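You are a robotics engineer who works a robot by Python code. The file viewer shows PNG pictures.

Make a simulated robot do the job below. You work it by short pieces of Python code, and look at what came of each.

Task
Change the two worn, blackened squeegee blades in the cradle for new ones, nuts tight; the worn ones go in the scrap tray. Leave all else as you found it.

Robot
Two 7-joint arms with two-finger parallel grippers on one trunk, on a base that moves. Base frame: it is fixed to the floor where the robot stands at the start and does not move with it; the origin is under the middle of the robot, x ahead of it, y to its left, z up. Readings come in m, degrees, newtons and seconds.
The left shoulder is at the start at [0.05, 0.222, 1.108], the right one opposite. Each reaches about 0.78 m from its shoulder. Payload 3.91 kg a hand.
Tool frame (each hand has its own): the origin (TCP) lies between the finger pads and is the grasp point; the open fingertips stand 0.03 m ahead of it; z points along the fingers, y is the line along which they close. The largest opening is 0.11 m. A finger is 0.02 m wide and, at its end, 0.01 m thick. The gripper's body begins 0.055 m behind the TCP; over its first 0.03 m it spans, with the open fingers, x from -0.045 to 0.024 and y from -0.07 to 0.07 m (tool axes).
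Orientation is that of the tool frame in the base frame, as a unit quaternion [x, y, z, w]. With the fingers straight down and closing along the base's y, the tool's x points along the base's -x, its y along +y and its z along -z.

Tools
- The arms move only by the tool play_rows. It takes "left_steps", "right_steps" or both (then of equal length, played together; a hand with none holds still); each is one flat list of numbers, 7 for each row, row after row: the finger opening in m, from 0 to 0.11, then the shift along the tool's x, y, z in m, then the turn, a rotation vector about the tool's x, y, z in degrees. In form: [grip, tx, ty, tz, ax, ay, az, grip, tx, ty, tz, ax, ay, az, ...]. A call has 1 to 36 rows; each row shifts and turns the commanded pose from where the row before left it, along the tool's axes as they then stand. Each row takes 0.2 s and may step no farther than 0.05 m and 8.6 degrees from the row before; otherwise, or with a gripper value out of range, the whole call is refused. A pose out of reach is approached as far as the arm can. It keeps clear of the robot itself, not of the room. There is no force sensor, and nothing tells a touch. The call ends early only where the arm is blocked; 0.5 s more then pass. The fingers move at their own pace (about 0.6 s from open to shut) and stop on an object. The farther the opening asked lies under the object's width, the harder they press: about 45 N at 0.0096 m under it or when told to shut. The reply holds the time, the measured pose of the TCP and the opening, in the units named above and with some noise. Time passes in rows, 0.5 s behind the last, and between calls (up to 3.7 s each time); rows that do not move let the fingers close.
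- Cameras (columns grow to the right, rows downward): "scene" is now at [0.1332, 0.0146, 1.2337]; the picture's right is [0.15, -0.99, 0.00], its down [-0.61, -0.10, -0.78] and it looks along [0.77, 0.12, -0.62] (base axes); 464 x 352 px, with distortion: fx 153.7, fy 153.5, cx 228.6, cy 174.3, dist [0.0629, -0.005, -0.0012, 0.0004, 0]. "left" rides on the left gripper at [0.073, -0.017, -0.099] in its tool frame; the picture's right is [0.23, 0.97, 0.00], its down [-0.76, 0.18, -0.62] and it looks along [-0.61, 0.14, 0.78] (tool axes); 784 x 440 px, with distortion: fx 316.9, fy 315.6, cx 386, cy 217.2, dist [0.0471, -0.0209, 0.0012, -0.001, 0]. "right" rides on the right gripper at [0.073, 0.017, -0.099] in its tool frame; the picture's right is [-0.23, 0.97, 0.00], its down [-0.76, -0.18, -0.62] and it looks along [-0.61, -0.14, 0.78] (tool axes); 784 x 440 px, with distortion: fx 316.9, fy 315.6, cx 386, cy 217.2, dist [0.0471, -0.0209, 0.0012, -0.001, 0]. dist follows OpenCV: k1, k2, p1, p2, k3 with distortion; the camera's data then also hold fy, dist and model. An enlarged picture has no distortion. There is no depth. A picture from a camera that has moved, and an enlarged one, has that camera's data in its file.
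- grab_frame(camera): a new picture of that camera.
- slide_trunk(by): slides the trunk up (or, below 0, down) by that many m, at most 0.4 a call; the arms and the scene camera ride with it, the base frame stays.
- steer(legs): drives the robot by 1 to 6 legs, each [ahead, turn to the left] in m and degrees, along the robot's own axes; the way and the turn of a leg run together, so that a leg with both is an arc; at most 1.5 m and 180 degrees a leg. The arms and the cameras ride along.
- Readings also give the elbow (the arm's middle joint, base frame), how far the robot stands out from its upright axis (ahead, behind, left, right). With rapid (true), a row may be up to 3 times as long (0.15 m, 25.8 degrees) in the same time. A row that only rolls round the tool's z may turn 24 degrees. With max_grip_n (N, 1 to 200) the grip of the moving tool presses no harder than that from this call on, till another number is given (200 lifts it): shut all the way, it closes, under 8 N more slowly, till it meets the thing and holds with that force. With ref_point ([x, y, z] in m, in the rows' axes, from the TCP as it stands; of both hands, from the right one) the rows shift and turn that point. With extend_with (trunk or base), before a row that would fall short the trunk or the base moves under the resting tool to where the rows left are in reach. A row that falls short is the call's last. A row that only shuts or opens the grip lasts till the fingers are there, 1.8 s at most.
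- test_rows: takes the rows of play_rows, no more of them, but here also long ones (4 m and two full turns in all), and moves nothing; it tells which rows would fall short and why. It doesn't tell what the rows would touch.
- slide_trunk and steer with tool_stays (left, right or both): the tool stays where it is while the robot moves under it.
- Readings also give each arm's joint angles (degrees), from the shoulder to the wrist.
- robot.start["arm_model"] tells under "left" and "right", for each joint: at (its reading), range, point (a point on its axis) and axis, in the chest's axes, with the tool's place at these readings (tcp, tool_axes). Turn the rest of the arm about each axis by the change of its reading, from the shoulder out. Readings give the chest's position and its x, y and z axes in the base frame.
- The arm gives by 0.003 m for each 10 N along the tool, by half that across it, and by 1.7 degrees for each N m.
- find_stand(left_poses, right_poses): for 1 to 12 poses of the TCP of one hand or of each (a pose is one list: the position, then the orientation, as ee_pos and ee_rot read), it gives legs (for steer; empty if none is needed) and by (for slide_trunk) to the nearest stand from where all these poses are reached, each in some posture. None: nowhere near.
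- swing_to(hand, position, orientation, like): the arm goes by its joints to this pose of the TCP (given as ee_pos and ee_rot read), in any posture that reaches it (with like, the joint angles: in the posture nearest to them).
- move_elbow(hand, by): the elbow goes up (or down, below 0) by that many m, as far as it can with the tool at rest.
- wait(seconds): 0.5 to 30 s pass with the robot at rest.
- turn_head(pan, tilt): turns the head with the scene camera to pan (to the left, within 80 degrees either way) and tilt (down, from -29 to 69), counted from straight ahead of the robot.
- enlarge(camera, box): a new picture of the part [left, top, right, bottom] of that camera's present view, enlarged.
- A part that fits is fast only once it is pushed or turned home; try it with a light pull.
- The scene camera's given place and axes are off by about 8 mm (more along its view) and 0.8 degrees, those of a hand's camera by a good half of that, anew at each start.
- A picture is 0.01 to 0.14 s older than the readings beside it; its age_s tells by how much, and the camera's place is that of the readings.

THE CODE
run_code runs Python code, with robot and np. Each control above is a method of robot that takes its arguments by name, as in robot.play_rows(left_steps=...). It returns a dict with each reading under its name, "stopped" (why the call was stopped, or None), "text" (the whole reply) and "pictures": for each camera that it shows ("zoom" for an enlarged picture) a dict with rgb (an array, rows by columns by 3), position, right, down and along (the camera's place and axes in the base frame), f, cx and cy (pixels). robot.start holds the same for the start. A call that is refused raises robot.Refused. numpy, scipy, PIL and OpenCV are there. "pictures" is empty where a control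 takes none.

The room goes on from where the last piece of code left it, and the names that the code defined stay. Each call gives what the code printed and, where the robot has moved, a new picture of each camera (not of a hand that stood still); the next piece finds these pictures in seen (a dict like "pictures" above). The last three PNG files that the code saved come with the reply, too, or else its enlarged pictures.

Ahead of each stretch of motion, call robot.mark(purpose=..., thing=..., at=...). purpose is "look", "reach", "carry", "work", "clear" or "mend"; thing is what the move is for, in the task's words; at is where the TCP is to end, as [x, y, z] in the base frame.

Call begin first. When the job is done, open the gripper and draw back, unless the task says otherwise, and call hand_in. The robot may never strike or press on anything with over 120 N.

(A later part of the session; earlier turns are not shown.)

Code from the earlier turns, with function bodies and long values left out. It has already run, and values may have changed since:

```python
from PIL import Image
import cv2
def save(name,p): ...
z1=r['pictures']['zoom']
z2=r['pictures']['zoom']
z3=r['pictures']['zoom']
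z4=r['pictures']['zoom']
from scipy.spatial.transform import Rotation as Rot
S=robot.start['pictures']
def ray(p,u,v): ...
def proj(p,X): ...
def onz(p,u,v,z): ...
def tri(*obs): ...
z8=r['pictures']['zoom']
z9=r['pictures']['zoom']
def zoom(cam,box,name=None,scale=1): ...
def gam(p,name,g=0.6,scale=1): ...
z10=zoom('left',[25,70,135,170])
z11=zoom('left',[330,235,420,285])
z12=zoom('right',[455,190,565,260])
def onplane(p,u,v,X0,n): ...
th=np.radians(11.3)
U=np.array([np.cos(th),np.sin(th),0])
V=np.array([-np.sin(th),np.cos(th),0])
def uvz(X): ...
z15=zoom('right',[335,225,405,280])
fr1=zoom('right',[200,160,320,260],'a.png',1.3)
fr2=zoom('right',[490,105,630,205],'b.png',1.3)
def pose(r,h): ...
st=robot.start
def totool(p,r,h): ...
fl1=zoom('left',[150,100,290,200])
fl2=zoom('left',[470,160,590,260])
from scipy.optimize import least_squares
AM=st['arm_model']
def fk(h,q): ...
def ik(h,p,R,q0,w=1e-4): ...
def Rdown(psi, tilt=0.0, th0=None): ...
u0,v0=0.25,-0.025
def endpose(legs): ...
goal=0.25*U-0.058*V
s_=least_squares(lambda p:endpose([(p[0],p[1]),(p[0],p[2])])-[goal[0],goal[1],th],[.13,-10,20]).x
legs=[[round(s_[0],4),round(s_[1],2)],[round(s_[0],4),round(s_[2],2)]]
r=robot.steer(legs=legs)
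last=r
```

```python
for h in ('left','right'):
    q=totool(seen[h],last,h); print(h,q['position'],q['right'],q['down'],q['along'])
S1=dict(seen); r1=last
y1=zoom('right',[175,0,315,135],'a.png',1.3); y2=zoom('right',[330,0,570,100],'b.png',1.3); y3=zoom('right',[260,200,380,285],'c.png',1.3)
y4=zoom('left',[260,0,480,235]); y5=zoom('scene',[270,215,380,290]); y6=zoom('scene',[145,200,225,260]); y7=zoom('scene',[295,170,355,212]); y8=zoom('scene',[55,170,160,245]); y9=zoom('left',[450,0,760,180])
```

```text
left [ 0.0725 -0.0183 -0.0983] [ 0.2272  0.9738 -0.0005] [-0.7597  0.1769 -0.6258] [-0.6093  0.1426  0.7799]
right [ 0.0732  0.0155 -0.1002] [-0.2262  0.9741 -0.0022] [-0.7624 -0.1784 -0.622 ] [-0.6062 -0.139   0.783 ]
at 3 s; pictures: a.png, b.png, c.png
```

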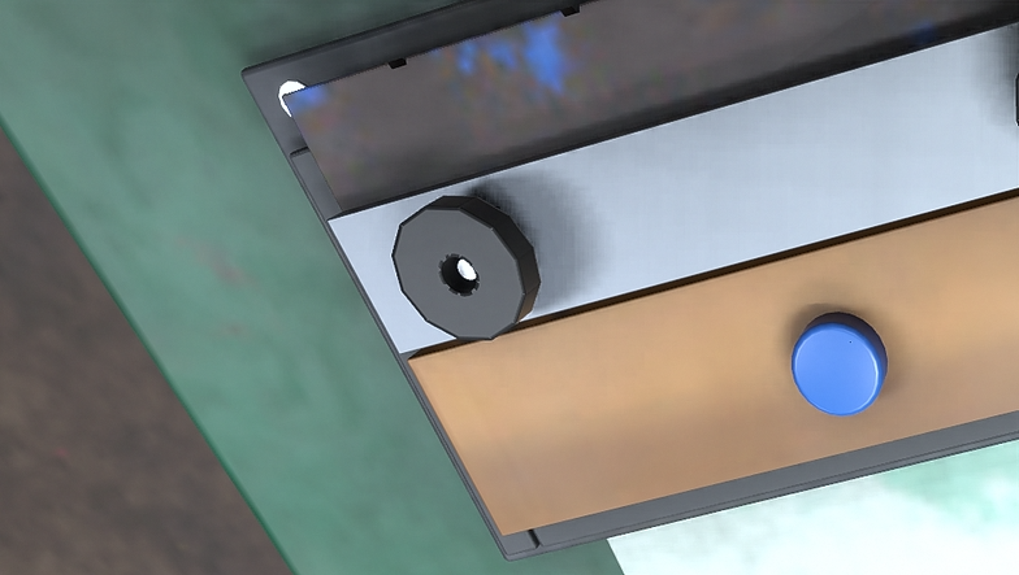

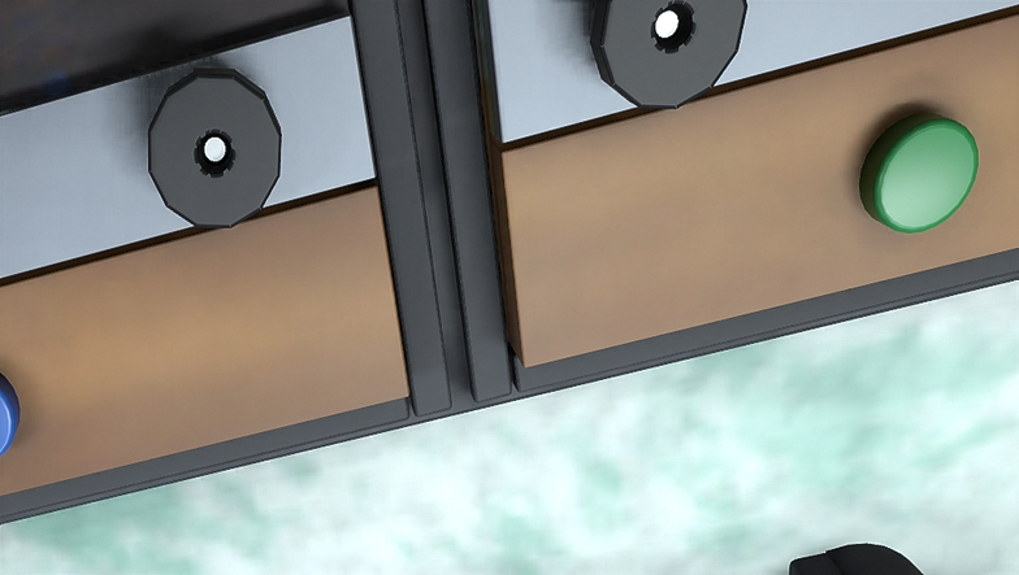

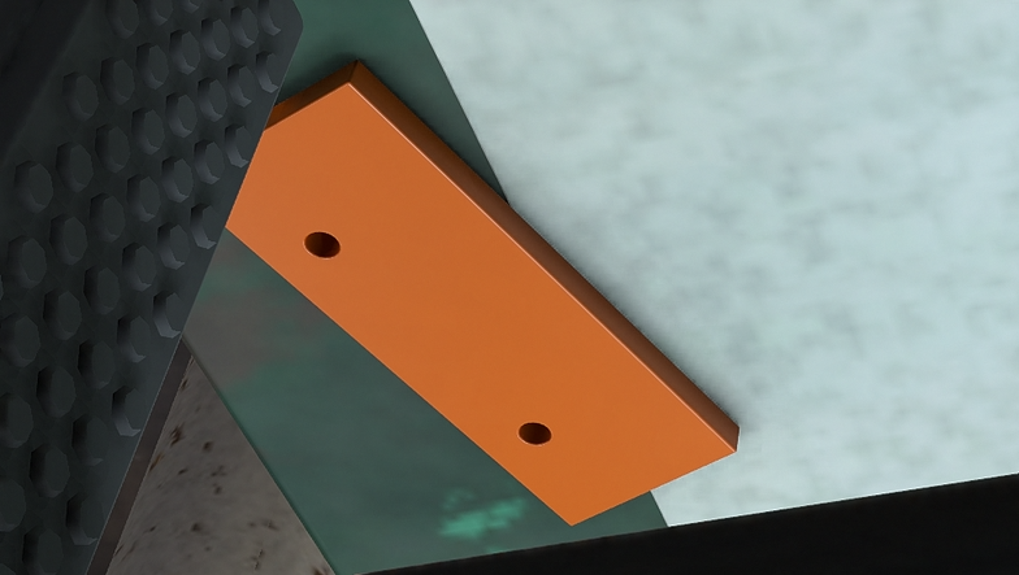

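```python
for i in range(3):
    r=robot.wait(seconds=0.5); p=robot.grab_frame(camera='right')['pictures']['right']
    print(r['right_ee_pos'],r['right_ee_rot'],r['right_joint angles'],r['chest position'],r['robot x, y, heading'],p['position'],p['along'],p['right'])
print(S1['right']['position'],S1['right']['along'],S1['right']['right'])
last=r
```

```text
[0.6569, -0.0525, 1.0435] [-0.095, 0.995, -0.001, 0.0] [93.7, 34.8, -69.6, 109.0, -79.2, 110.2, -103.3] [0.2572, -0.0082, 1.1075] [0.2551, -0.0116, 11.1] [ 0.5821 -0.0508  1.1437] [ 0.6216 -0.0244 -0.7829] [0.0399 0.9992 0.0005]
[0.657, -0.0524, 1.0435] [-0.094, 0.996, -0.001, 0.0] [93.8, 34.8, -69.6, 109.0, -79.2, 110.2, -103.3] [0.2573, -0.0082, 1.1075] [0.2552, -0.0116, 11.1] [ 0.5821 -0.0507  1.1437] [ 0.6217 -0.0245 -0.7829] [0.04   0.9992 0.0005]
[0.657, -0.0524, 1.0435] [-0.094, 0.996, -0.001, 0.0] [93.8, 34.8, -69.6, 109.0, -79.2, 110.2, -103.3] [0.2573, -0.0082, 1.1075] [0.2552, -0.0116, 11.1] [ 0.5821 -0.0507  1.1437] [ 0.6217 -0.0245 -0.7828] [0.0399 0.9992 0.0005]
[ 0.5817 -0.0506  1.1437] [ 0.6217 -0.0247 -0.7828] [0.04   0.9992 0.0002]
at 4 s; pictures: scene
```

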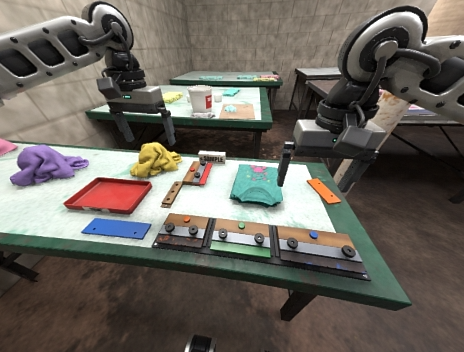

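```python
def orth(M):
    u_,_,vt=np.linalg.svd(M); return u_@vt
NOM={'right':(np.array([0.0728,0.017,-0.099]),orth(np.array([[-.2273,.9738,0],[-.761,-.1778,-.624],[-.6077,-.1416,.7815]]).T)),
     'left':(np.array([0.0728,-0.017,-0.099]),orth(np.array([[.2273,.9738,0],[-.761,.1778,-.624],[-.6077,.1416,.7815]]).T))}
def camR(p): return orth(np.stack([p['right'],p['down'],p['along']],1))
def toolfromcam(p,h):
    R=camR(p)@NOM[h][1].T; return p['position']-R@NOM[h][0],R
VIEWS={}; OBS=[]
def addview(name,h,p,r):
    t1,R1=toolfromcam(p,h); t2,R2=pose(r,h)
    VIEWS[name]=(h,(t1+t2)/2,Rot.from_matrix([R1,R2]).mean().as_matrix())
def ndir(p,u,v):
    _,d=ray(p,u,v); c=camR(p).T@d; return c[:2]/c[2]
def ob(view,p,pt,u,v,s=1.): OBS.append((view,pt,ndir(p,u/s,v/s)))
addview('L0','left',S['left'],st); addview('R0','right',S['right'],st); addview('L1','left',S1['left'],r1); addview('R1','right',S1['right'],r1)
FOBS=[('right',ndir(fr1,581/1.3,71/1.3),(1,-1)),('right',ndir(fr1,674/1.3,255/1.3),(-1,-1)),('right',ndir(fr2,259/1.3,93/1.3),(1,1)),('right',ndir(fr2,253/1.3,322/1.3),(-1,1)),
      ('left',ndir(fl1,711/1.3,109/1.3),(1,-1)),('left',ndir(fl1,718/1.3,352/1.3),(-1,-1)),('left',ndir(fl2,392/1.3,74/1.3),(1,1)),('left',ndir(fl2,293/1.3,262/1.3),(-1,1))]
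ob('L0',z4,'A1',495,243); ob('L0',z4,'A2',214,235); ob('L0',z10,'B1',218,347,1.5); ob('L0',z10,'G2',778,362,1.5); ob('L0',fl1,'G1',450,164,1.3)
ob('R0',z12,'B1',252,553,1.5); ob('R0',z12,'G2',892,364,1.5)
ob('R1',y1,'B2',459,275,1.3); ob('R1',y2,'B1',215,154,1.3); ob('R1',y2,'G2',673,28,1.3)
ob('L0',z10,'Bcl_lf',449,224,1.5); ob('R0',z12,'Bcl_lf',411,337,1.5); ob('R1',y2,'Bcl_lf',350,17,1.3)
ob('L0',z10,'Bcl_lr',548,393,1.5); ob('R1',y2,'Bcl_lr',374,177,1.3)
ob('L0',z10,'Bw_lr',697,622,1.5); ob('R1',y2,'Bw_lr',408,397,1.3)
ob('R0',z15,'Bcl_rf',478,493,1.5); ob('R1',y1,'Bcl_rf',330,220,1.3)
ob('R0',z15,'Bbl_rf',398,331,1.5); ob('R1',y1,'Bbl_rf',283,97,1.3)
ob('L0',z9,'blk1',472,137); ob('L0',z9,'blk2',462,223); ob('L0',z9,'blk3',454,300); ob('L0',z9,'blkr',476,69)
ob('L0',z11,'s_red',123,289,1.5); ob('L0',z11,'s_w',896,337,1.5)
y4=zoom('left',[260,0,480,180],'a.png',1.5); Image.fromarray(y5['rgb']).resize((928,708),Image.BICUBIC).save('b.png'); Image.fromarray(y6['rgb']).resize((928,708),Image.BICUBIC).save('c.png')
print(y5['rgb'].shape,y6['rgb'].shape)
```

```text
(354, 464, 3) (354, 464, 3)
at 4 s; pictures: a.png, b.png, c.png
```

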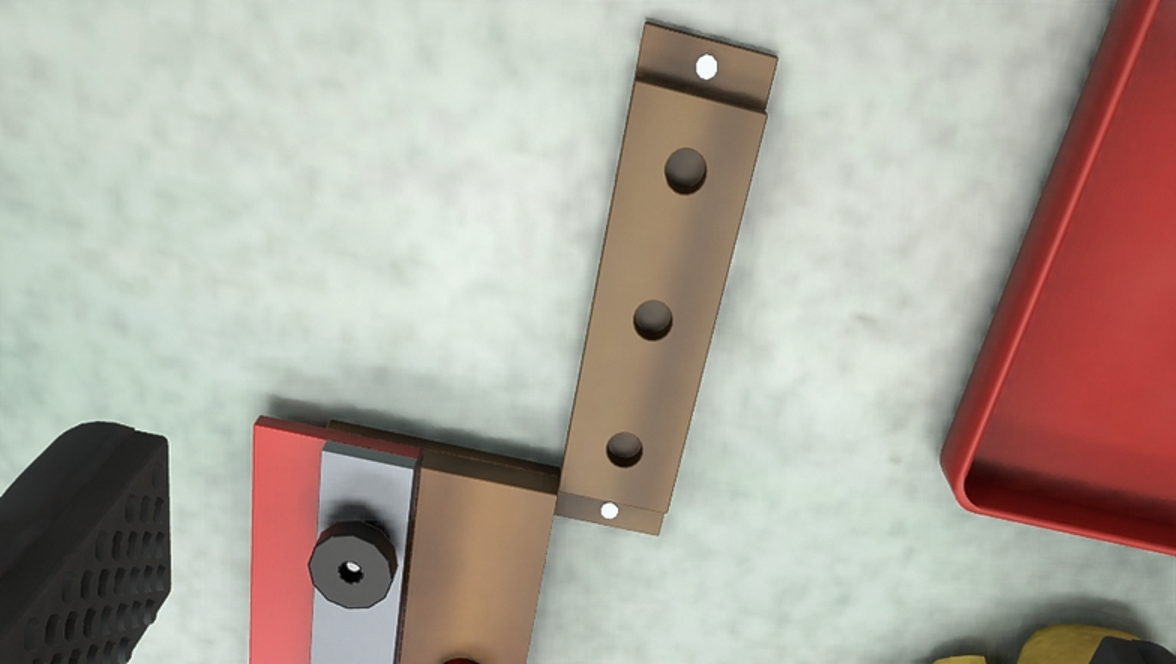

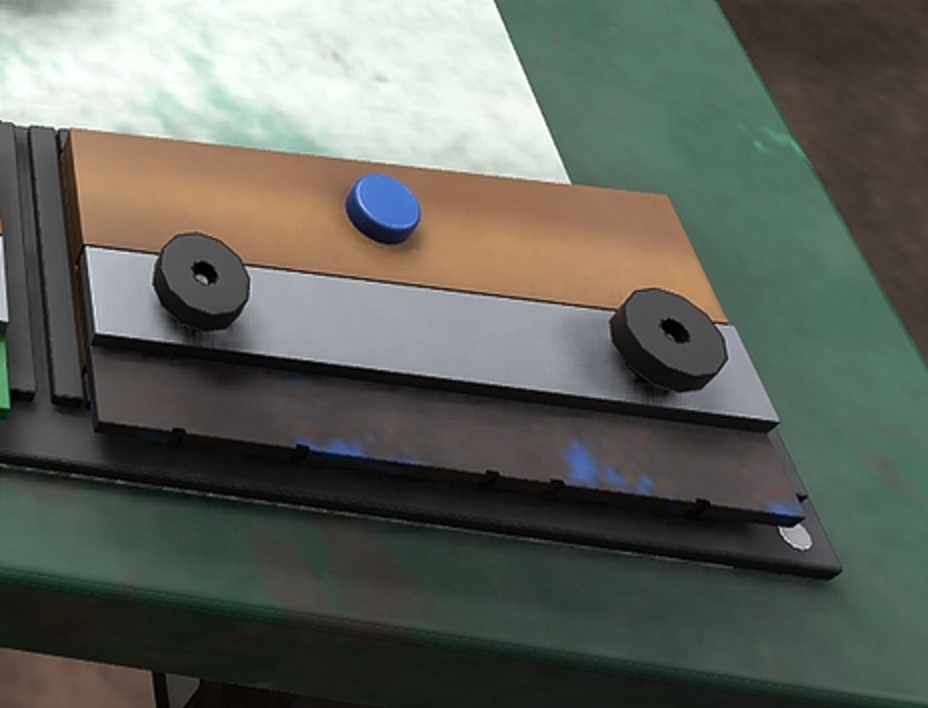

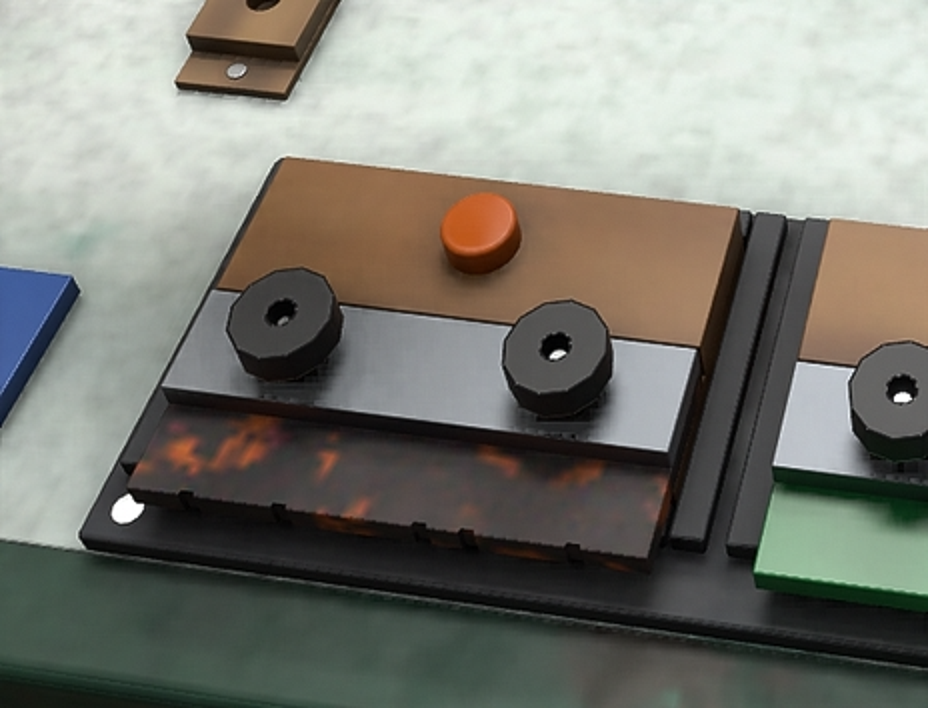

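```python
NOM['scene']=(np.zeros(3),np.eye(3))
VIEWS['S0']=('scene',S['scene']['position'],camR(S['scene'])); VIEWS['S1']=('scene',y5['position'],camR(y5))
for n,u,v in [('blk1',686,171),('blk2',653,320),('blk3',625,450),('blkr',707,67),('s_red',254,425),('s_w',556,493)]: ob('L1',y4,n,u,v,1.5)
for n,u,v in [('B1',204,272),('B2',674,331),('Bcl_lf',94,333),('Bcl_rf',779,422),('Bcl_lr',86,246),('Bbl_rf',805,516),('Bw_lr',72,130)]: ob('S1',y5,n,u,v,2)
for n,u,v in [('A1',282,312),('A2',556,347),('G1',902,387),('blkr',237,70),('Acl_lf',163,387),('Acl_rf',669,451),('Abl_rf',648,557),('Abl_lf',129,489)]: ob('S1',y6,n,u,v,2)
for n,u,v in [('Acl_lf',612,167),('Acl_rf',105,153),('Abl_rf',96,54),('Abl_lf',616,69)]: ob('L0',z4,n,u,v)
for n,u,v in [('A1',106,162),('A2',224,158),('G1',366,152)]: ob('S0',z1,n,u,v)
for n,u,v in [('B1',127,215),('B2',322,211)]: ob('S0',z2,n,u,v)
for n,u,v in [('blk1',73,301),('blk2',86,269),('blk3',97,240),('blkr',68,330)]: ob('S0',z3,n,u,v)
CAL={h:np.zeros(6) for h in NOM}; DV={}; PT={}
def mount(h,c=None):
    c=CAL[h] if c is None else c
    return NOM[h][0]+c[:3],NOM[h][1]@Rot.from_rotvec(c[3:]).as_matrix()
def viewcam(n,cal=None,dv=None):
    h,t,R=VIEWS[n]; dv=DV.get(n,np.zeros(6)) if dv is None else dv
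    t=t+dv[:3]; R=Rot.from_rotvec(dv[3:]).as_matrix()@R; mt,mR=mount(h,cal)
    return t+R@mt,R@mR
def bundle(verbose=True):
    vs=list(VIEWS); cnt={}
    for v,p,x in OBS: cnt[p]=cnt.get(p,0)+1
    ps=[p for p in cnt if cnt[p]>1]; hs=['left','right','scene']
    for p in ps:
        if p not in PT:
            A=np.zeros((3,3));b=np.zeros(3)
            for v,q,x in OBS:
                if q==p:
                    o,R=viewcam(v); d=R@np.r_[x,1]; d/=np.linalg.norm(d); M=np.eye(3)-np.outer(d,d); A+=M; b+=M@o
            PT[p]=np.linalg.solve(A,b)
    def un(x):
        return {h:x[6*i:6*i+6] for i,h in enumerate(hs)},{v:x[18+6*i:24+6*i] for i,v in enumerate(vs)},{p:x[18+6*len(vs)+3*i:21+6*len(vs)+3*i] for i,p in enumerate(ps)},x[-3:]
    def f(x):
        cal,dv,pt,fg=un(x); out=[]; C={v:viewcam(v,cal[VIEWS[v][0]],dv[v]) for v in vs}
        for v,p,xy in OBS:
            if p in pt:
                o,R=C[v]; c=R.T@(pt[p]-o); out.append((c[:2]/c[2]-xy)/(0.0015 if VIEWS[v][0]=='scene' else 0.0008))
        for h,xy,(sx,sy) in FOBS:
            o,R=mount(h,cal[h]); c=R.T@(np.array([sx*(.01+fg[0]),sy*(.055+fg[1]),.03+fg[2]])-o); out.append((c[:2]/c[2]-xy)/0.001)
        for h in hs: out.append(cal[h]/(np.r_[[.006]*3,[.01]*3] if h=='scene' else np.r_[[.003]*3,[.006]*3]))
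        for v in vs: out.append(dv[v]/np.r_[[.0006]*3,[.002]*3])
        out.append(fg/0.0005)
        return np.concatenate(out)
    x0=np.concatenate([CAL[h] for h in hs]+[DV.get(v,np.zeros(6)) for v in vs]+[PT[p] for p in ps]+[np.zeros(3)])
    s=least_squares(f,x0,x_scale=1e-3,method='lm'); cal,dv,pt,fg=un(s.x); CAL.update(cal); DV.update(dv); PT.update(pt)
    if verbose:
        print('rms',np.sqrt(np.mean(s.fun**2)),'max',np.abs(s.fun).max(),'fg',fg*1e3)
        for h in hs: print(h,(cal[h][:3]*1e3).round(1),np.degrees(cal[h][3:]).round(2))
        for v in vs: print(v,(dv[v][:3]*1e3).round(1),np.degrees(dv[v][3:]).round(2))
    return s
s=bundle()
for p in PT: print(p,PT[p],uvz(PT[p]))
print(np.degrees(np.arctan2(PT['B2'][0]-PT['A1'][0],PT['A1'][1]-PT['B2'][1])))
```

```text
rms 0.4212688720855858 max 2.3420130537215185 fg [-0.38    0.1848 -0.0331]
left [-3.4  1.   4. ] [-0.09 -0.01  0.21]
right [-0.  -3.  -1.5] [-0.04  0.08 -0.17]
scene [ -2.8   4.5 -14.1] [-0.24  0.41  0.56]
L0 [ 0.3 -0.2  0.1] [-0.01 -0.02 -0.03]
R0 [-0.1  0.   0. ] [-0.02  0.01  0.03]
L1 [-0.   0.1 -0.1] [0.01 0.01 0.03]
R1 [-0.   0.1 -0.1] [ 0.01 -0.01  0.02]
S0 [-0.2 -0.  -0. ] [-0.04  0.03  0.01]
S1 [0.  0.  0.1] [ 0.05 -0.01 -0.04]
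A1 [0.5564 0.2736 0.845 ] [0.5992 0.1593 0.845 ]
A2 [0.5695 0.2046 0.8459] [0.5986 0.0891 0.8459]
B1 [ 0.6216 -0.0591  0.8468] [ 0.598  -0.1798  0.8468]
G2 [0.605  0.024  0.8471] [ 0.598  -0.0951  0.8471]
G1 [0.5859 0.1217 0.8466] [0.5984 0.0045 0.8466]
B2 [ 0.6472 -0.1869  0.8453] [ 0.598  -0.3101  0.8453]
Bcl_lf [ 0.6024 -0.0328  0.8295] [ 0.5843 -0.1502  0.8295]
Bcl_lr [ 0.6292 -0.0276  0.8297] [ 0.6116 -0.1503  0.8297]
Bw_lr [ 0.6723 -0.019   0.8276] [ 0.6556 -0.1504  0.8276]
Bcl_rf [ 0.6393 -0.2179  0.8287] [ 0.5842 -0.339   0.8287]
Bbl_rf [ 0.6179 -0.2223  0.8214] [ 0.5623 -0.3391  0.8214]
blk1 [0.6683 0.3703 0.8076] [0.7279 0.2322 0.8076]
blk2 [0.7075 0.3779 0.808 ] [0.7679 0.232  0.808 ]
blk3 [0.7469 0.386  0.8079] [0.8081 0.2322 0.8079]
blkr [0.645  0.3657 0.8001] [0.7041 0.2322 0.8001]
s_red [0.7838 0.279  0.8118] [0.8233 0.12   0.8118]
s_w [0.7639 0.3703 0.819 ] [0.8217 0.2135 0.819 ]
Acl_lf [0.5373 0.2997 0.8271] [0.5856 0.1886 0.8271]
Acl_rf [0.5623 0.1731 0.828 ] [0.5853 0.0595 0.828 ]
Abl_rf [0.5407 0.1687 0.8202] [0.5633 0.0595 0.8202]
Abl_lf [0.5159 0.2958 0.8181] [0.5639 0.189  0.8181]
11.157981894766143
at 4 s; pictures: none, as the robot has not moved
```

```python
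th=np.radians(11.2); U=np.array([np.cos(th),np.sin(th),0]); V=np.array([-np.sin(th),np.cos(th),0]); Z=np.array([0,0,1.])
def W(u,v,z): return u*U+v*V+z*Z
def cal(p,view):
    o,R=viewcam(view); q=dict(p); q['position']=o; q['right'],q['down'],q['along']=R.T; return q
def ortho(p,c,z,half=(0.02,0.02),res=0.0001,g=0.6):
    # picture up = +u, picture right = -v
    us=c[0]+np.arange(half[0],-half[0],-res); vs=c[1]+np.arange(half[1],-half[1],-res)
    UU,VV=np.meshgrid(us,vs,indexing='ij'); X=UU[...,None]*U+VV[...,None]*V+z*Z
    X=X-p['position']; cx,cy,cz=X@p['right'],X@p['down'],X@p['along']; x,y=cx/cz,cy/cz
    if p.get('dist') is not None:
        k1,k2,p1,p2,k3=p['dist']; r2=x*x+y*y; k=1+k1*r2+k2*r2*r2+k3*r2**3
        x,y=x*k+2*p1*x*y+p2*(r2+2*x*x),y*k+p1*(r2+2*y*y)+2*p2*x*y
    im=cv2.remap(p['rgb'],(x*p['f']+p['cx']).astype(np.float32),(y*p.get('fy',p['f'])+p['cy']).astype(np.float32),cv2.INTER_CUBIC)
    return (255*(im/255.)**g).astype(np.uint8)
ims=[ortho(cal(p,v),uvz(PT[n]),PT[n][2],(0.016,0.016),0.0001) for p,v,n in [(z4,'L0','A1'),(z4,'L0','A2'),(y2,'R1','B1'),(y1,'R1','B2')]]
Image.fromarray(np.hstack(ims)).save('a.png')
def poly12(im,res=0.0001):
    gI=cv2.GaussianBlur(im.astype(np.float32).mean(2),(0,0),1.0); c=np.array(gI.shape[::-1])/2; best=[]
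    for a in np.arange(0,30,1.):
        for rad in np.arange(0.0110,0.0135,0.0001):
            pts=[];
            for k in range(12):
                b=np.radians(a+30*k); n=np.array([-np.sin(b),-np.cos(b)]); t=np.array([n[1],-n[0]])
                for s_ in np.linspace(-.24,.24,7): pts.append((c+(n+t*s_)*rad/res,n))
            P_=np.array([p for p,n in pts]);N_=np.array([n for p,n in pts])
            f=lambda Q:cv2.remap(gI,Q[:,:1].astype(np.float32),Q[:,1:].astype(np.float32),cv2.INTER_LINEAR)
            best.append((np.minimum(np.abs(f(P_+1.5*N_)-f(P_-1.5*N_)),15).mean(),a,rad))
    return max(best)
for im in ims: print(poly12(im))
```

```text
(np.float32(14.497831), np.float64(15.0), np.float64(0.012299999999999991))
(np.float32(15.0), np.float64(15.0), np.float64(0.012099999999999993))
(np.float32(14.881096), np.float64(15.0), np.float64(0.011999999999999993))
(np.float32(15.0), np.float64(16.0), np.float64(0.012099999999999993))
at 4 s; pictures: a.png
```

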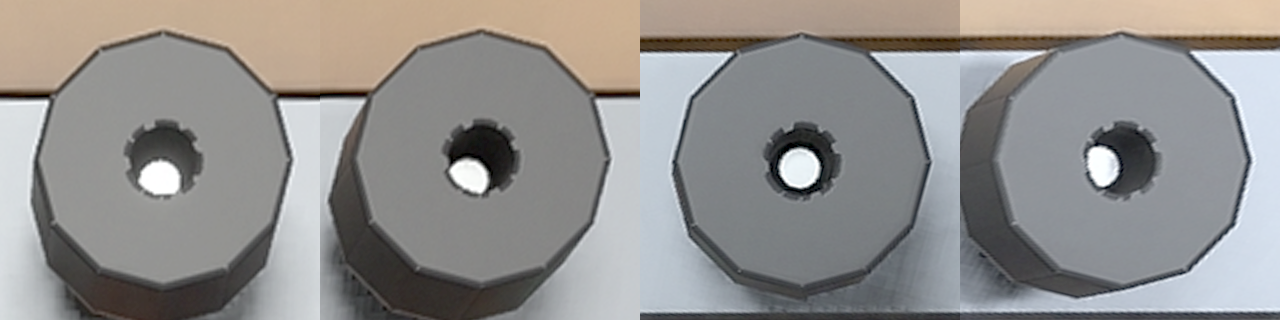

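```python
CMD={}
for h,v in (('left','L1'),('right','R1')):
    _,t,R=VIEWS[v]; CMD[h]=[t+DV[v][:3]+np.array([0.0004,0,0]),Rot.from_rotvec(DV[v][3:]).as_matrix()@R,0.11]
def psi_of(R): return np.degrees(np.arctan2(R[:,0]@V,R[:,0]@U))
def ease(n,k=0.5):
    s=np.linspace(0,1,n+1)[1:]; return (1-k)*s+k*(3*s**2-2*s**3)
def rows_of(h,poses):
    t,R,g=CMD[h]; out=[]
    for t2,R2,g2 in poses:
        out+= [float(g2)]+list(map(float,R.T@(t2-t)))+list(map(float,Rot.from_matrix(R.T@R2).as_rotvec(degrees=True))); t,R=t2,R2
    return out
def line(start,t1,R1,g1,n,turns=0,k=0.5,via=None,gs=None):
    # from start=(t,R,g): straight (or a Bezier curve by way of 'via') with the yaw change unwrapped by 'turns'
    t0,R0,g0=start; dp=(psi_of(R1)-psi_of(R0)+180)%360-180+360*turns
    Rz=lambda a:Rot.from_rotvec([0,0,np.radians(a)]).as_matrix()
    rv=Rot.from_matrix((Rz(dp)@R0).T@R1).as_rotvec(); out=[]
    for i,s in enumerate(ease(n,k)):
        P=[t0]+list(via or [])+[t1]
        while len(P)>1: P=[a+(b-a)*s for a,b in zip(P,P[1:])]
        out.append((P[0],Rz(dp*s)@R0@Rot.from_rotvec(rv*s).as_matrix(),g1 if gs is None else gs[i]))
    return out
def show(r,hs=('left','right')):
    print('t',r['time'],'stopped',r['stopped'])
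    for h in hs:
        t,R=pose(r,h); c=CMD[h]
        print(h,'uvz',uvz(t),'psi',round(psi_of(R),1),'err mm',(uvz(t-c[0])*1e3).round(1),'rot',uvz(Rot.from_matrix(R@c[1].T).as_rotvec(degrees=True)).round(1),'w',r[h+'_gripper_width'],'q',r[h+'_joint angles'])
LOG=[]
def play(L=None,R=None,test=False,quiet=False,**kw):
    global last
    a={}
    if L is not None: a['left_steps']=rows_of('left',L)
    if R is not None: a['right_steps']=rows_of('right',R)
    if test:
        r=robot.test_rows(**a); print(r['text']); return r
    r=robot.play_rows(**a,**kw); last=r
    if L is not None: CMD['left']=list(L[-1])
    if R is not None: CMD['right']=list(R[-1])
    LOG.append(({h:list(CMD[h]) for h in CMD},{k:v for k,v in r.items() if k!='pictures'}))
    if not quiet: show(r,[h for h,x in (('left',L),('right',R)) if x is not None])
    if r['stopped']: print(r['text'])
    return r
show(last)
NUT={n:uvz(PT[n]) for n in ('A1','A2','B1','B2')}
n=14
Lp=line(CMD['left'],W(*NUT['A1'][:2],0.895),Rdown(135),0.045,n)
Rp=line(CMD['right'],W(*NUT['B1'][:2],0.895),Rdown(-75),0.045,n,turns=-1,k=0.3)
print(np.abs(np.array(rows_of('right',Rp)).reshape(-1,7)).max(0),np.array(rows_of('right',Rp)).reshape(-1,7).sum(0))
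play(Lp,Rp,test=True)
```

```text
t 4.2 stopped None
left uvz [0.7337 0.2234 1.0715] psi 179.7 err mm [-0.6  0.5  0.6] rot [-0.   0.1 -0. ] w 0.1101 q [106.9, 48.8, -85.9, 83.9, -80.5, 107.7, -143.0]
right uvz [ 0.6343 -0.179   1.0435] psi 179.6 err mm [ 0.4  0.4 -0.4] rot [-0.1 -0.  -0.1] w 0.1102 q [93.8, 34.8, -69.6, 109.0, -79.2, 110.2, -103.3]
[ 0.045   0.0027  0.0029  0.0122  0.0166  0.0046 20.8609] [  0.63    -0.0057  -0.0115   0.1489  -0.1546   0.0152 254.6372]
every row is in reach
at 4 s; pictures: scene
```

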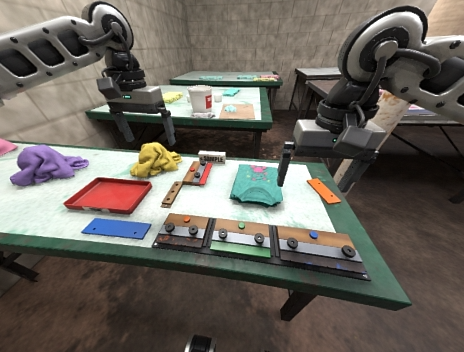

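```python
robot.mark(purpose='reach',thing='first nut of each worn squeegee',at=W(*NUT['A1'][:2],0.863).tolist())
r=play(Lp,Rp,rapid=True)
```

```text
t 7.4 stopped None
left uvz [0.5993 0.1594 0.8962] psi 135.1 err mm [ 0.4 -0.9  1.2] rot [ 0.  -0.4  0.1] w 0.0449 q [88.7, 61.6, -93.3, 126.9, -93.5, 86.8, -159.1]
right uvz [ 0.5998 -0.1784  0.8958] psi -75.2 err mm [1.5 0.3 0.8] rot [-0.1 -0.1 -0.2] w 0.0449 q [97.1, 39.4, -102.3, 122.1, -89.5, 80.6, 156.9]
at 7 s; pictures: scene, right, left
```

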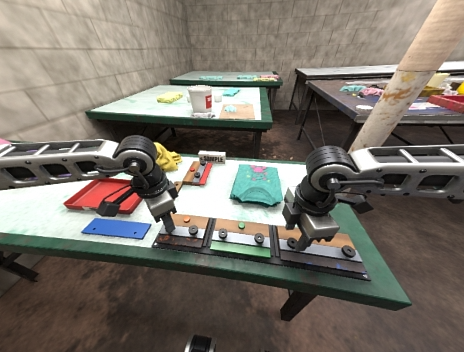

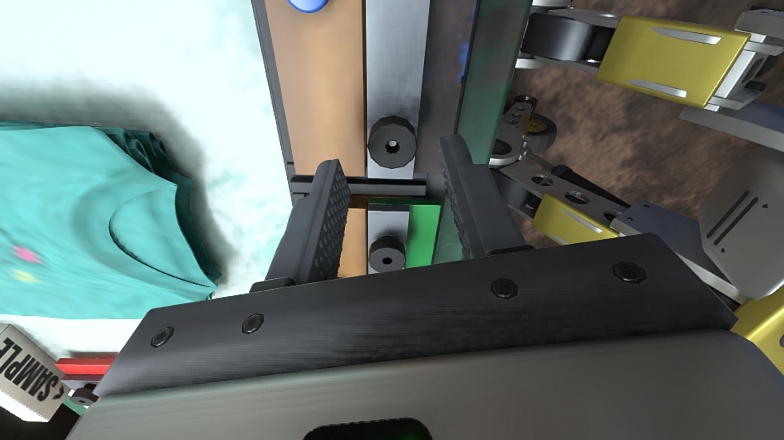

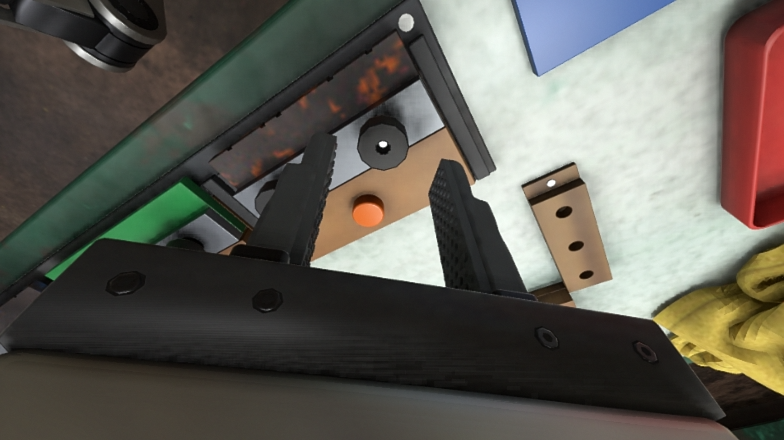

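```python
addview('L2','left',seen['left'],last); addview('R2','right',seen['right'],last); S2=dict(seen)
def marks(p,view,name,pts,scale=1.5,g=0.6):
    im=Image.fromarray((255*(p['rgb']/255.)**g).astype(np.uint8)); im=np.array(im.resize((int(im.width*scale),int(im.height*scale)),Image.BICUBIC))
    q=cal(p,view)
    for X in pts:
        X=PT[X] if isinstance(X,str) else X
        u,v=(proj(q,X)[0]+0.5)*scale-0.5
        if abs(u)<3000 and abs(v)<3000: cv2.circle(im,(int(round(u*8)),int(round(v*8))),16,(255,0,0),-1,cv2.LINE_AA,3)
    Image.fromarray(im).save(name)
x1=zoom('left',[280,0,620,235]); marks(x1,'L2','a.png',[],1.5)
x2=zoom('right',[280,100,500,280]); marks(x2,'R2','b.png',[],1.5)
for p,v,ns in [(x1,'L2',['A1','Acl_lf','Abl_lf','blkr','blk1']),(x2,'R2',['B1','G2','Bcl_lf','Bcl_lr','Bw_lr'])]:
    for n in ns: print(v,n,proj(cal(p,v),PT[n])*1.5)
```

```text
L2 A1 [[408.7562 408.6397]]
L2 Acl_lf [[511.029  215.8866]]
L2 Abl_lf [[446.3657  82.2612]]
L2 blkr [[880.0358 511.4635]]
L2 blk1 [[915.467  594.0734]]
R2 B1 [[603.1579 178.8981]]
R2 G2 [[581.2215 601.6244]]
R2 Bcl_lf [[674.4474 296.6853]]
R2 Bcl_lr [[510.6745 292.4933]]
R2 Bw_lr [[247.8014 278.4029]]
at 7 s; pictures: a.png, b.png
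```

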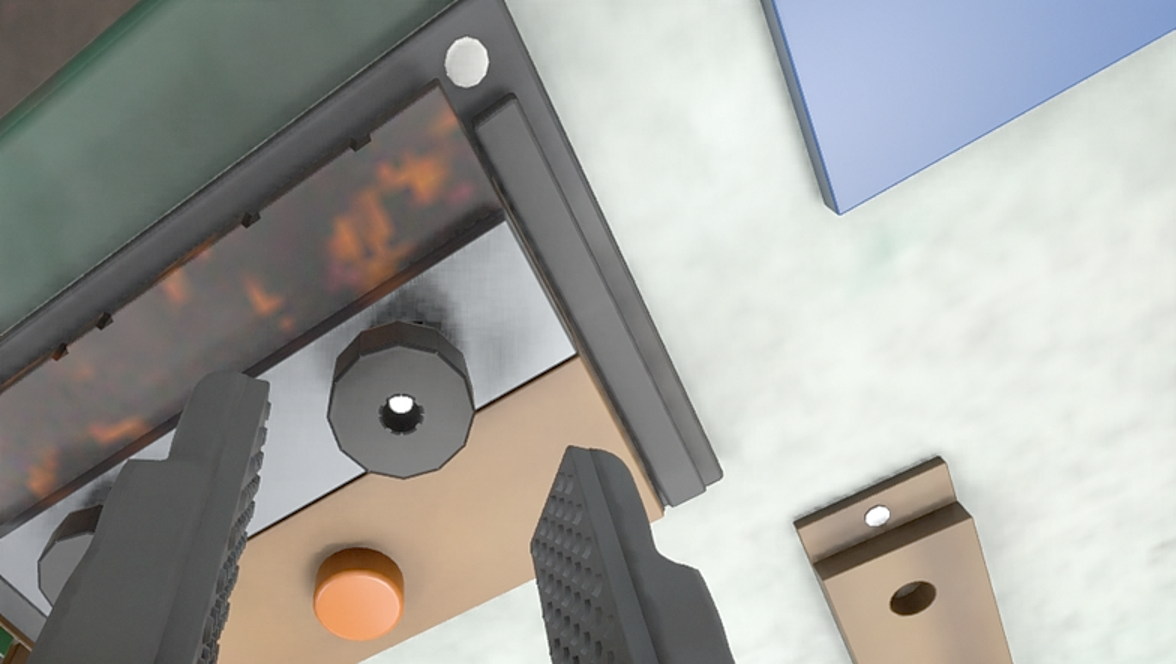

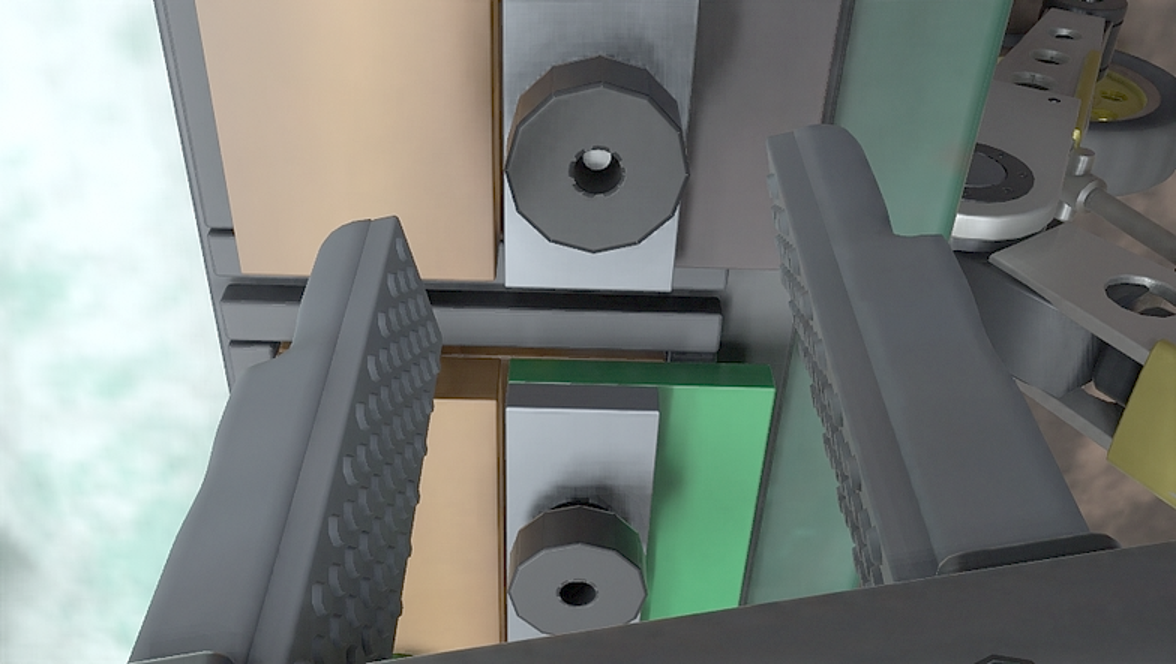

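```python
for n,u,v in [('A1',401,414),('Acl_lf',507,221),('Abl_lf',439,87),('blkr',877,516),('blk1',913,598),('Acl_lr',577,354),('blue_fr',841,214)]: ob('L2',x1,n,u,v,1.5)
ob('L0',z4,'Acl_lr',610,268); ob('L0',z8,'blue_fr',97,142); ob('S1',y6,'blue_fr',74,276,2)
for n,u,v in [('B1',597,170),('G2',577,593),('Bcl_lf',671,290),('Bcl_lr',506,287),('Bw_lr',241,273),('Gcl_rr',507,406),('Gcl_rf',658,410),('Gbl_rf',775,387)]: ob('R2',x2,n,u,v,1.5)
ob('R1',y2,'Gcl_rr',502,142,1.3); ob('R0',z12,'Gcl_rf',600,277,1.5); ob('R0',z12,'Gbl_rf',553,122,1.5); ob('L0',z10,'Gbl_rf',576,68,1.5)
FOBS=[(h,xy,(a,b,0.055)) for h,xy,(a,b,*_) in FOBS[:8]]+[('left',ndir(x1,270/1.5,380/1.5),(1,-1,.0225)),('left',ndir(x1,569/1.5,446/1.5),(1,1,.0225)),('left',ndir(x1,530/1.5,543/1.5),(-1,1,.0225)),
  ('right',ndir(x2,398/1.5,216/1.5),(1,-1,.0225)),('right',ndir(x2,443/1.5,340/1.5),(-1,-1,.0225)),('right',ndir(x2,767/1.5,137/1.5),(1,1,.0225))]
SAMEZ=[['A1','A2','B1','B2','G1','G2'],['Acl_lf','Acl_rf','Acl_lr','Bcl_lf','Bcl_lr','Bcl_rf','Gcl_rr','Gcl_rf'],['Abl_lf','Abl_rf','Bbl_rf','Gbl_rf']]
def bundle(verbose=True):
    vs=list(VIEWS); cnt={}
    for v,p,x in OBS: cnt[p]=cnt.get(p,0)+1
    ps=[p for p in cnt if cnt[p]>1]; hs=['left','right','scene']
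    for p in ps:
        if p not in PT:
            A=np.zeros((3,3));b=np.zeros(3)
            for v,q,x in OBS:
                if q==p:
                    o,R=viewcam(v); d=R@np.r_[x,1]; d/=np.linalg.norm(d); M=np.eye(3)-np.outer(d,d); A+=M; b+=M@o
            PT[p]=np.linalg.solve(A,b)
    def un(x):
        return {h:x[6*i:6*i+6] for i,h in enumerate(hs)},{v:x[18+6*i:24+6*i] for i,v in enumerate(vs)},{p:x[18+6*len(vs)+3*i:21+6*len(vs)+3*i] for i,p in enumerate(ps)},x[-3:]
    def f(x):
        cal,dv,pt,fg=un(x); out=[]; C={v:viewcam(v,cal[VIEWS[v][0]],dv[v]) for v in vs}
        for v,p,xy in OBS:
            if p in pt:
                o,R=C[v]; c=R.T@(pt[p]-o); out.append((c[:2]/c[2]-xy)/(0.0015 if VIEWS[v][0]=='scene' else 0.0008))
        M={h:mount(h,cal[h]) for h in hs}
        for h,xy,(sx,sy,w) in FOBS:
            o,R=M[h]; c=R.T@(np.array([sx*(.01+fg[0]),sy*(w+fg[1]),.03+fg[2]])-o); out.append((c[:2]/c[2]-xy)/0.001)
        for h in hs: out.append(cal[h]/(np.r_[[.006]*3,[.01]*3] if h=='scene' else np.r_[[.003]*3,[.006]*3]))
        for v in vs: out.append(dv[v]/np.r_[[.0006]*3,[.002]*3])
        for g in SAMEZ:
            z=np.array([pt[p][2] for p in g if p in pt]); out.append((z-z.mean())/0.0002)
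        out.append(fg/0.0005)
        return np.concatenate(out)
    x0=np.concatenate([CAL[h] for h in hs]+[DV.get(v,np.zeros(6)) for v in vs]+[PT[p] for p in ps]+[np.zeros(3)])
    s=least_squares(f,x0,x_scale=1e-3,method='lm'); cal,dv,pt,fg=un(s.x); CAL.update(cal); DV.update(dv); PT.update(pt)
    if verbose:
        print('rms',np.sqrt(np.mean(s.fun**2)),'max',np.abs(s.fun).max(),np.abs(s.fun).argmax()//2,'fg',fg*1e3)
        for h in hs: print(h,(cal[h][:3]*1e3).round(1),np.degrees(cal[h][3:]).round(2))
        for v in vs: print(v,(dv[v][:3]*1e3).round(1),np.degrees(dv[v][3:]).round(2))
    return s
s=bundle()
for p in PT: print(p,uvz(PT[p]))
def truetool(v):
    h,t,R=VIEWS[v]; d=DV.get(v,np.zeros(6)); return t+d[:3],Rot.from_rotvec(d[3:]).as_matrix()@R
for h,v in (('left','L2'),('right','R2')):
    t,R=truetool(v); print(h,'cmd',uvz(CMD[h][0]),'read',uvz(pose(last,h)[0]),'cam',uvz(toolfromcam(S2[h],h)[0]),'fit',uvz(t),uvz(Rot.from_matrix(R@CMD[h][1].T).as_rotvec(degrees=True)))
```

```text
rms 0.5570795481133637 max 2.842842923133762 93 fg [-0.3019  0.7183  0.0391]
left [-2.6  0.8  3. ] [-0.23 -0.    0.18]
right [ 1.1 -2.3 -2.3] [-0.31 -0.09 -0.16]
scene [ -1.8   2.1 -16.2] [-0.31  0.36  0.57]
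L0 [ 0.4 -0.4  0.2] [-0.03 -0.02 -0.01]
R0 [ 0.  -0.1 -0.3] [-0.03  0.03  0.01]
L1 [-0.1 -0.1 -0. ] [-0.02  0.02  0.03]
R1 [ 0.3 -0.3  0.2] [-0.05 -0.05  0.03]
S0 [-0.2 -0.  -0.1] [-0.06  0.04  0.  ]
S1 [0.  0.  0.2] [ 0.07 -0.01 -0.03]
L2 [ 0.1  0.5 -0.3] [-0.02 -0.02  0.02]
R2 [-0.5  0.4  0.1] [ 0.03  0.04 -0.03]
A1 [0.5981 0.1598 0.8478]
A2 [0.5983 0.0899 0.8478]
B1 [ 0.5988 -0.1799  0.8477]
G2 [ 0.5988 -0.0951  0.8478]
G1 [0.5987 0.005  0.8478]
B2 [ 0.5987 -0.3099  0.8477]
Bcl_lf [ 0.585  -0.1503  0.8305]
Bcl_lr [ 0.6124 -0.1502  0.8307]
Bw_lr [ 0.6566 -0.1502  0.8288]
Bcl_rf [ 0.585  -0.3392  0.8304]
Bbl_rf [ 0.5632 -0.3397  0.8224]
blk1 [0.7272 0.2331 0.8096]
blk2 [0.767  0.233  0.8103]
blk3 [0.8071 0.2332 0.8103]
blkr [0.7035 0.233  0.8022]
s_red [0.8224 0.1214 0.8144]
s_w [0.8206 0.2146 0.8216]
Acl_lf [0.5846 0.1894 0.8305]
Acl_rf [0.5849 0.0605 0.8305]
Abl_rf [0.563  0.0603 0.8223]
Abl_lf [0.5627 0.1893 0.8223]
Acl_lr [0.6123 0.1894 0.8305]
blue_fr [0.6247 0.2434 0.807 ]
Gcl_rr [ 0.6123 -0.1247  0.8304]
Gcl_rf [ 0.5852 -0.1248  0.8304]
Gbl_rf [ 0.5631 -0.1246  0.8223]
left cmd [0.5989 0.1603 0.895 ] read [0.5993 0.1594 0.8962] cam [0.5981 0.1606 0.8959] fit [0.5989 0.1605 0.8957] [ 0.0325 -0.3523  0.1151]
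right cmd [ 0.5983 -0.1787  0.895 ] read [ 0.5998 -0.1784  0.8958] cam [ 0.5996 -0.1792  0.8959] fit [ 0.5993 -0.1783  0.8959] [-0.1175 -0.0049 -0.1818]
at 7 s; pictures: none, as the robot has not moved
```

```python
NUT={n:uvz(PT[n]) for n in ('A1','A2','B1','B2')}
OFF={'left':np.array([0,0.0002,0.0007]),'right':np.array([0.0010,0.0004,0.0009])}   # actual minus commanded, in u,v,z
def C(h,u,v,z): return W(*(np.array([u,v,z])-OFF[h]))
def hold(p,g,n=1): return [(p[0],p[1],g)]*n
Lp=line(CMD['left'],C('left',*NUT['A1'][:2],0.864),Rdown(135),0.036,3); Lp+=hold(Lp[-1],0.036)+hold(Lp[-1],0.0)
Rp=line(CMD['right'],C('right',*NUT['B1'][:2],0.864),Rdown(-75),0.036,3); Rp+=hold(Rp[-1],0.036)+hold(Rp[-1],0.0)
r=play(Lp,Rp)
```

```text
t 8.9 stopped None
left uvz [0.5975 0.1614 0.8639] psi 135.1 err mm [-0.5  1.8  0.6] rot [-0.  -0.3  0.1] w 0.0247 q [84.4, 61.2, -95.5, 126.3, -98.7, 83.2, -158.8]
right uvz [ 0.597  -0.1801  0.8638] psi -75.1 err mm [-0.8  0.2  0.7] rot [-0.1 -0.1 -0.1] w 0.0236 q [93.3, 39.4, -104.8, 121.8, -94.6, 78.0, 157.4]
at 9 s; pictures: scene, right, left
```

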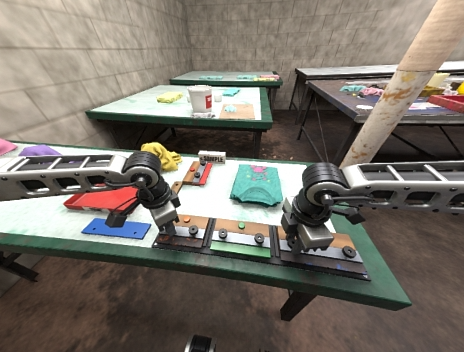

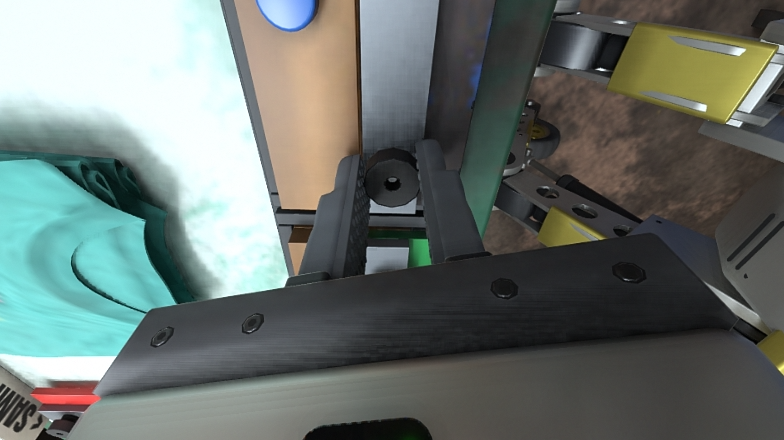

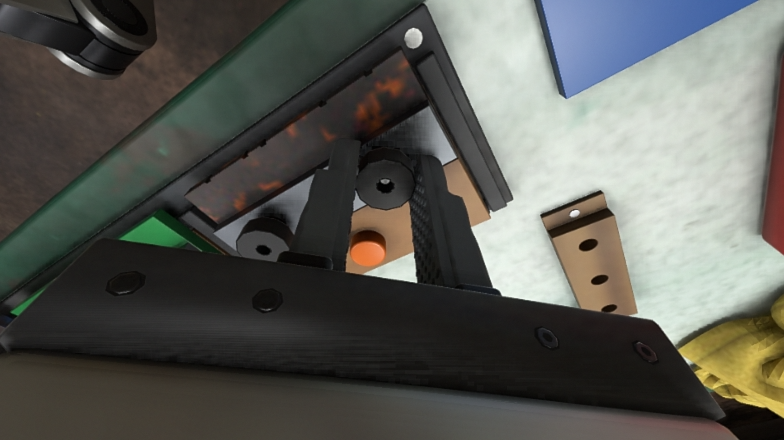

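```python
def intool(p,h):
    q=dict(p); o,R=mount(h); q['position']=o; q['right'],q['down'],q['along']=R.T; return q
from scipy.optimize import minimize
from scipy.ndimage import map_coordinates
def nutzoom(h): return zoom(h,[340,135,440,225] if h=='left' else [342,135,442,225])
n_l=nutzoom('left'); n_r=nutzoom('right')
def two(a,b,name,g=0.55):
    Image.fromarray(np.hstack([(255*(p['rgb']/255.)**g).astype(np.uint8) for p in (a,b)])).save(name)
two(n_l,n_r,'a.png')
for h,p in (('left',n_l),('right',n_r)): print(h,proj(intool(p,h),[0,0,0.016]))
addview('L3','left',seen['left'],last); addview('R3','right',seen['right'],last); S3=dict(seen)
x3=zoom('left',[180,0,640,260]); x4=zoom('right',[220,0,520,230])
```

```text
left [[370.219  238.9519]]
right [[393.0792 235.6879]]
at 9 s; pictures: a.png
```

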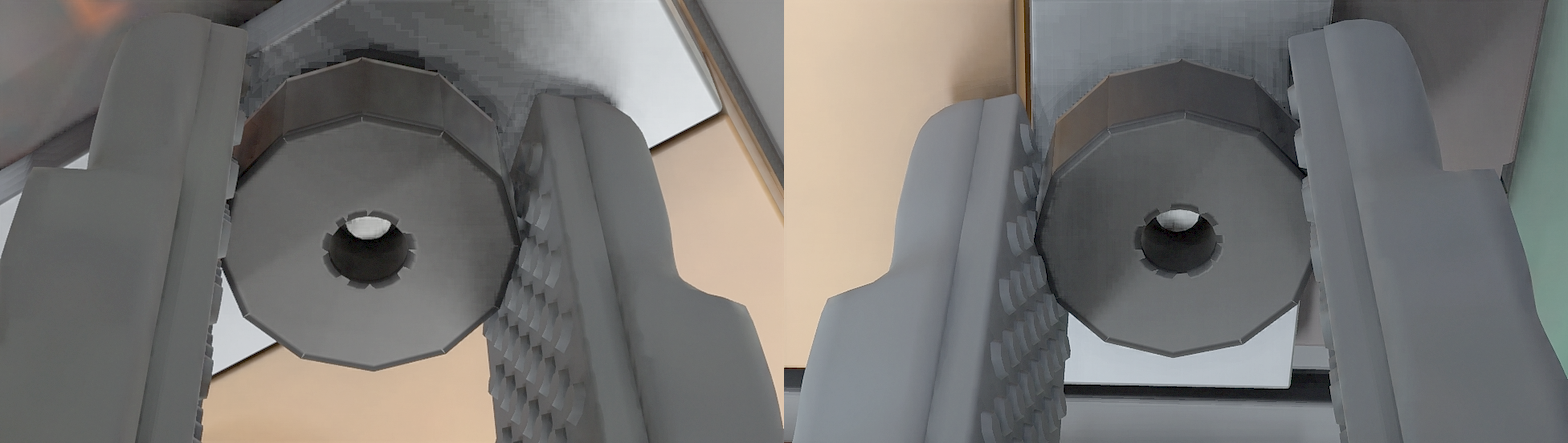

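```python
def fitnut(p,X0,a0=None,rad=0.0121,fitz=True,ez=np.array([0,0,1.]),ex=np.array([1.,0,0]),search=0.0015,draw=None):
    # top face of the nut: centre X, flats' normal angle a (deg, about ez from ex); bright inside, dark chamfer outside
    g=cv2.GaussianBlur((255*(p['rgb']/255.)**0.55).astype(np.float32).mean(2),(0,0),1.0); ey=np.cross(ez,ex)
    S_=np.linspace(-.22,.22,7)
    def pts(X,a,r):
        b=np.radians(a+30*np.arange(12)); n=np.cos(b)[:,None]*ex+np.sin(b)[:,None]*ey; t=np.cross(ez,n)
        return (X+(n[:,None]+t[:,None]*S_[None,:,None])*r).reshape(-1,3)
    def val(Q):
        uv=proj(p,Q); return map_coordinates(g,[uv[:,1],uv[:,0]],order=1,mode='nearest')
    def sc(x,d=0.00015):
        X=X0+(x[0]*ex+x[1]*ey+(x[2] if fitz else 0)*ez)*1e-3
        return -np.clip(val(pts(X,x[3],rad-d))-val(pts(X,x[3],rad+d)),-3,14).mean()
    rng=np.random.default_rng(0); s_=search*1e3
    c=np.c_[rng.uniform(-s_,s_,(2500,2)),rng.uniform(-s_,s_,2500),rng.uniform(0,30,2500) if a0 is None else a0+rng.uniform(-3,3,2500)]
    v=np.array([sc(x,0.0003) for x in c]); best=None
    for x in c[np.argsort(v)[:8]]:
        o=minimize(sc,x,method='Nelder-Mead',options=dict(initial_simplex=x+np.vstack([np.zeros(4),np.diag([.2,.2,.5,1.5])]),xatol=.005,fatol=.005))
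        if best is None or o.fun<best.fun: best=o
    x=best.x; X=X0+(x[0]*ex+x[1]*ey+(x[2] if fitz else 0)*ez)*1e-3
    if draw is not None:
        im=(255*(p['rgb']/255.)**0.55).astype(np.uint8).copy()
        for u,v in proj(p,pts(X,x[3],rad)): cv2.circle(im,(int(u*8),int(v*8)),8,(255,0,0),-1,cv2.LINE_AA,3)
        draw.append(im)
    return X,x[3]%30,-best.fun
D=[]
for h,p in (('left',n_l),('right',n_r)):
    for rad in (0.0119,0.0121,0.0123):
        print(h,rad,fitnut(intool(p,h),np.array([0,0,.016]),0,rad=rad,search=0.003,draw=D if rad==0.0121 else None))
Image.fromarray(np.hstack(D)).save('a.png'); print(n_l['f'],n_r['f'])
```

```text
left 0.0119 (array([-0.0003, -0.0001,  0.0147]), np.float64(3.7726923207532357), np.float64(13.23241138458252))
left 0.0121 (array([-0.0015,  0.0002,  0.0166]), np.float64(3.860285887119499), np.float64(13.22217082977295))
left 0.0123 (array([-0.0027,  0.0004,  0.0185]), np.float64(3.7734744637260897), np.float64(13.216959953308105))
right 0.0119 (array([-0.0005, -0.0001,  0.0158]), np.float64(0.45757483107730346), np.float64(12.13546085357666))
right 0.0121 (array([-0.0017, -0.0004,  0.0178]), np.float64(0.4423609722592402), np.float64(12.116777420043945))
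right 0.0123 (array([-0.003 , -0.0006,  0.0199]), np.float64(0.4008129106554438), np.float64(12.096662521362305))
1558.3 1558.3
at 9 s; pictures: a.png
```

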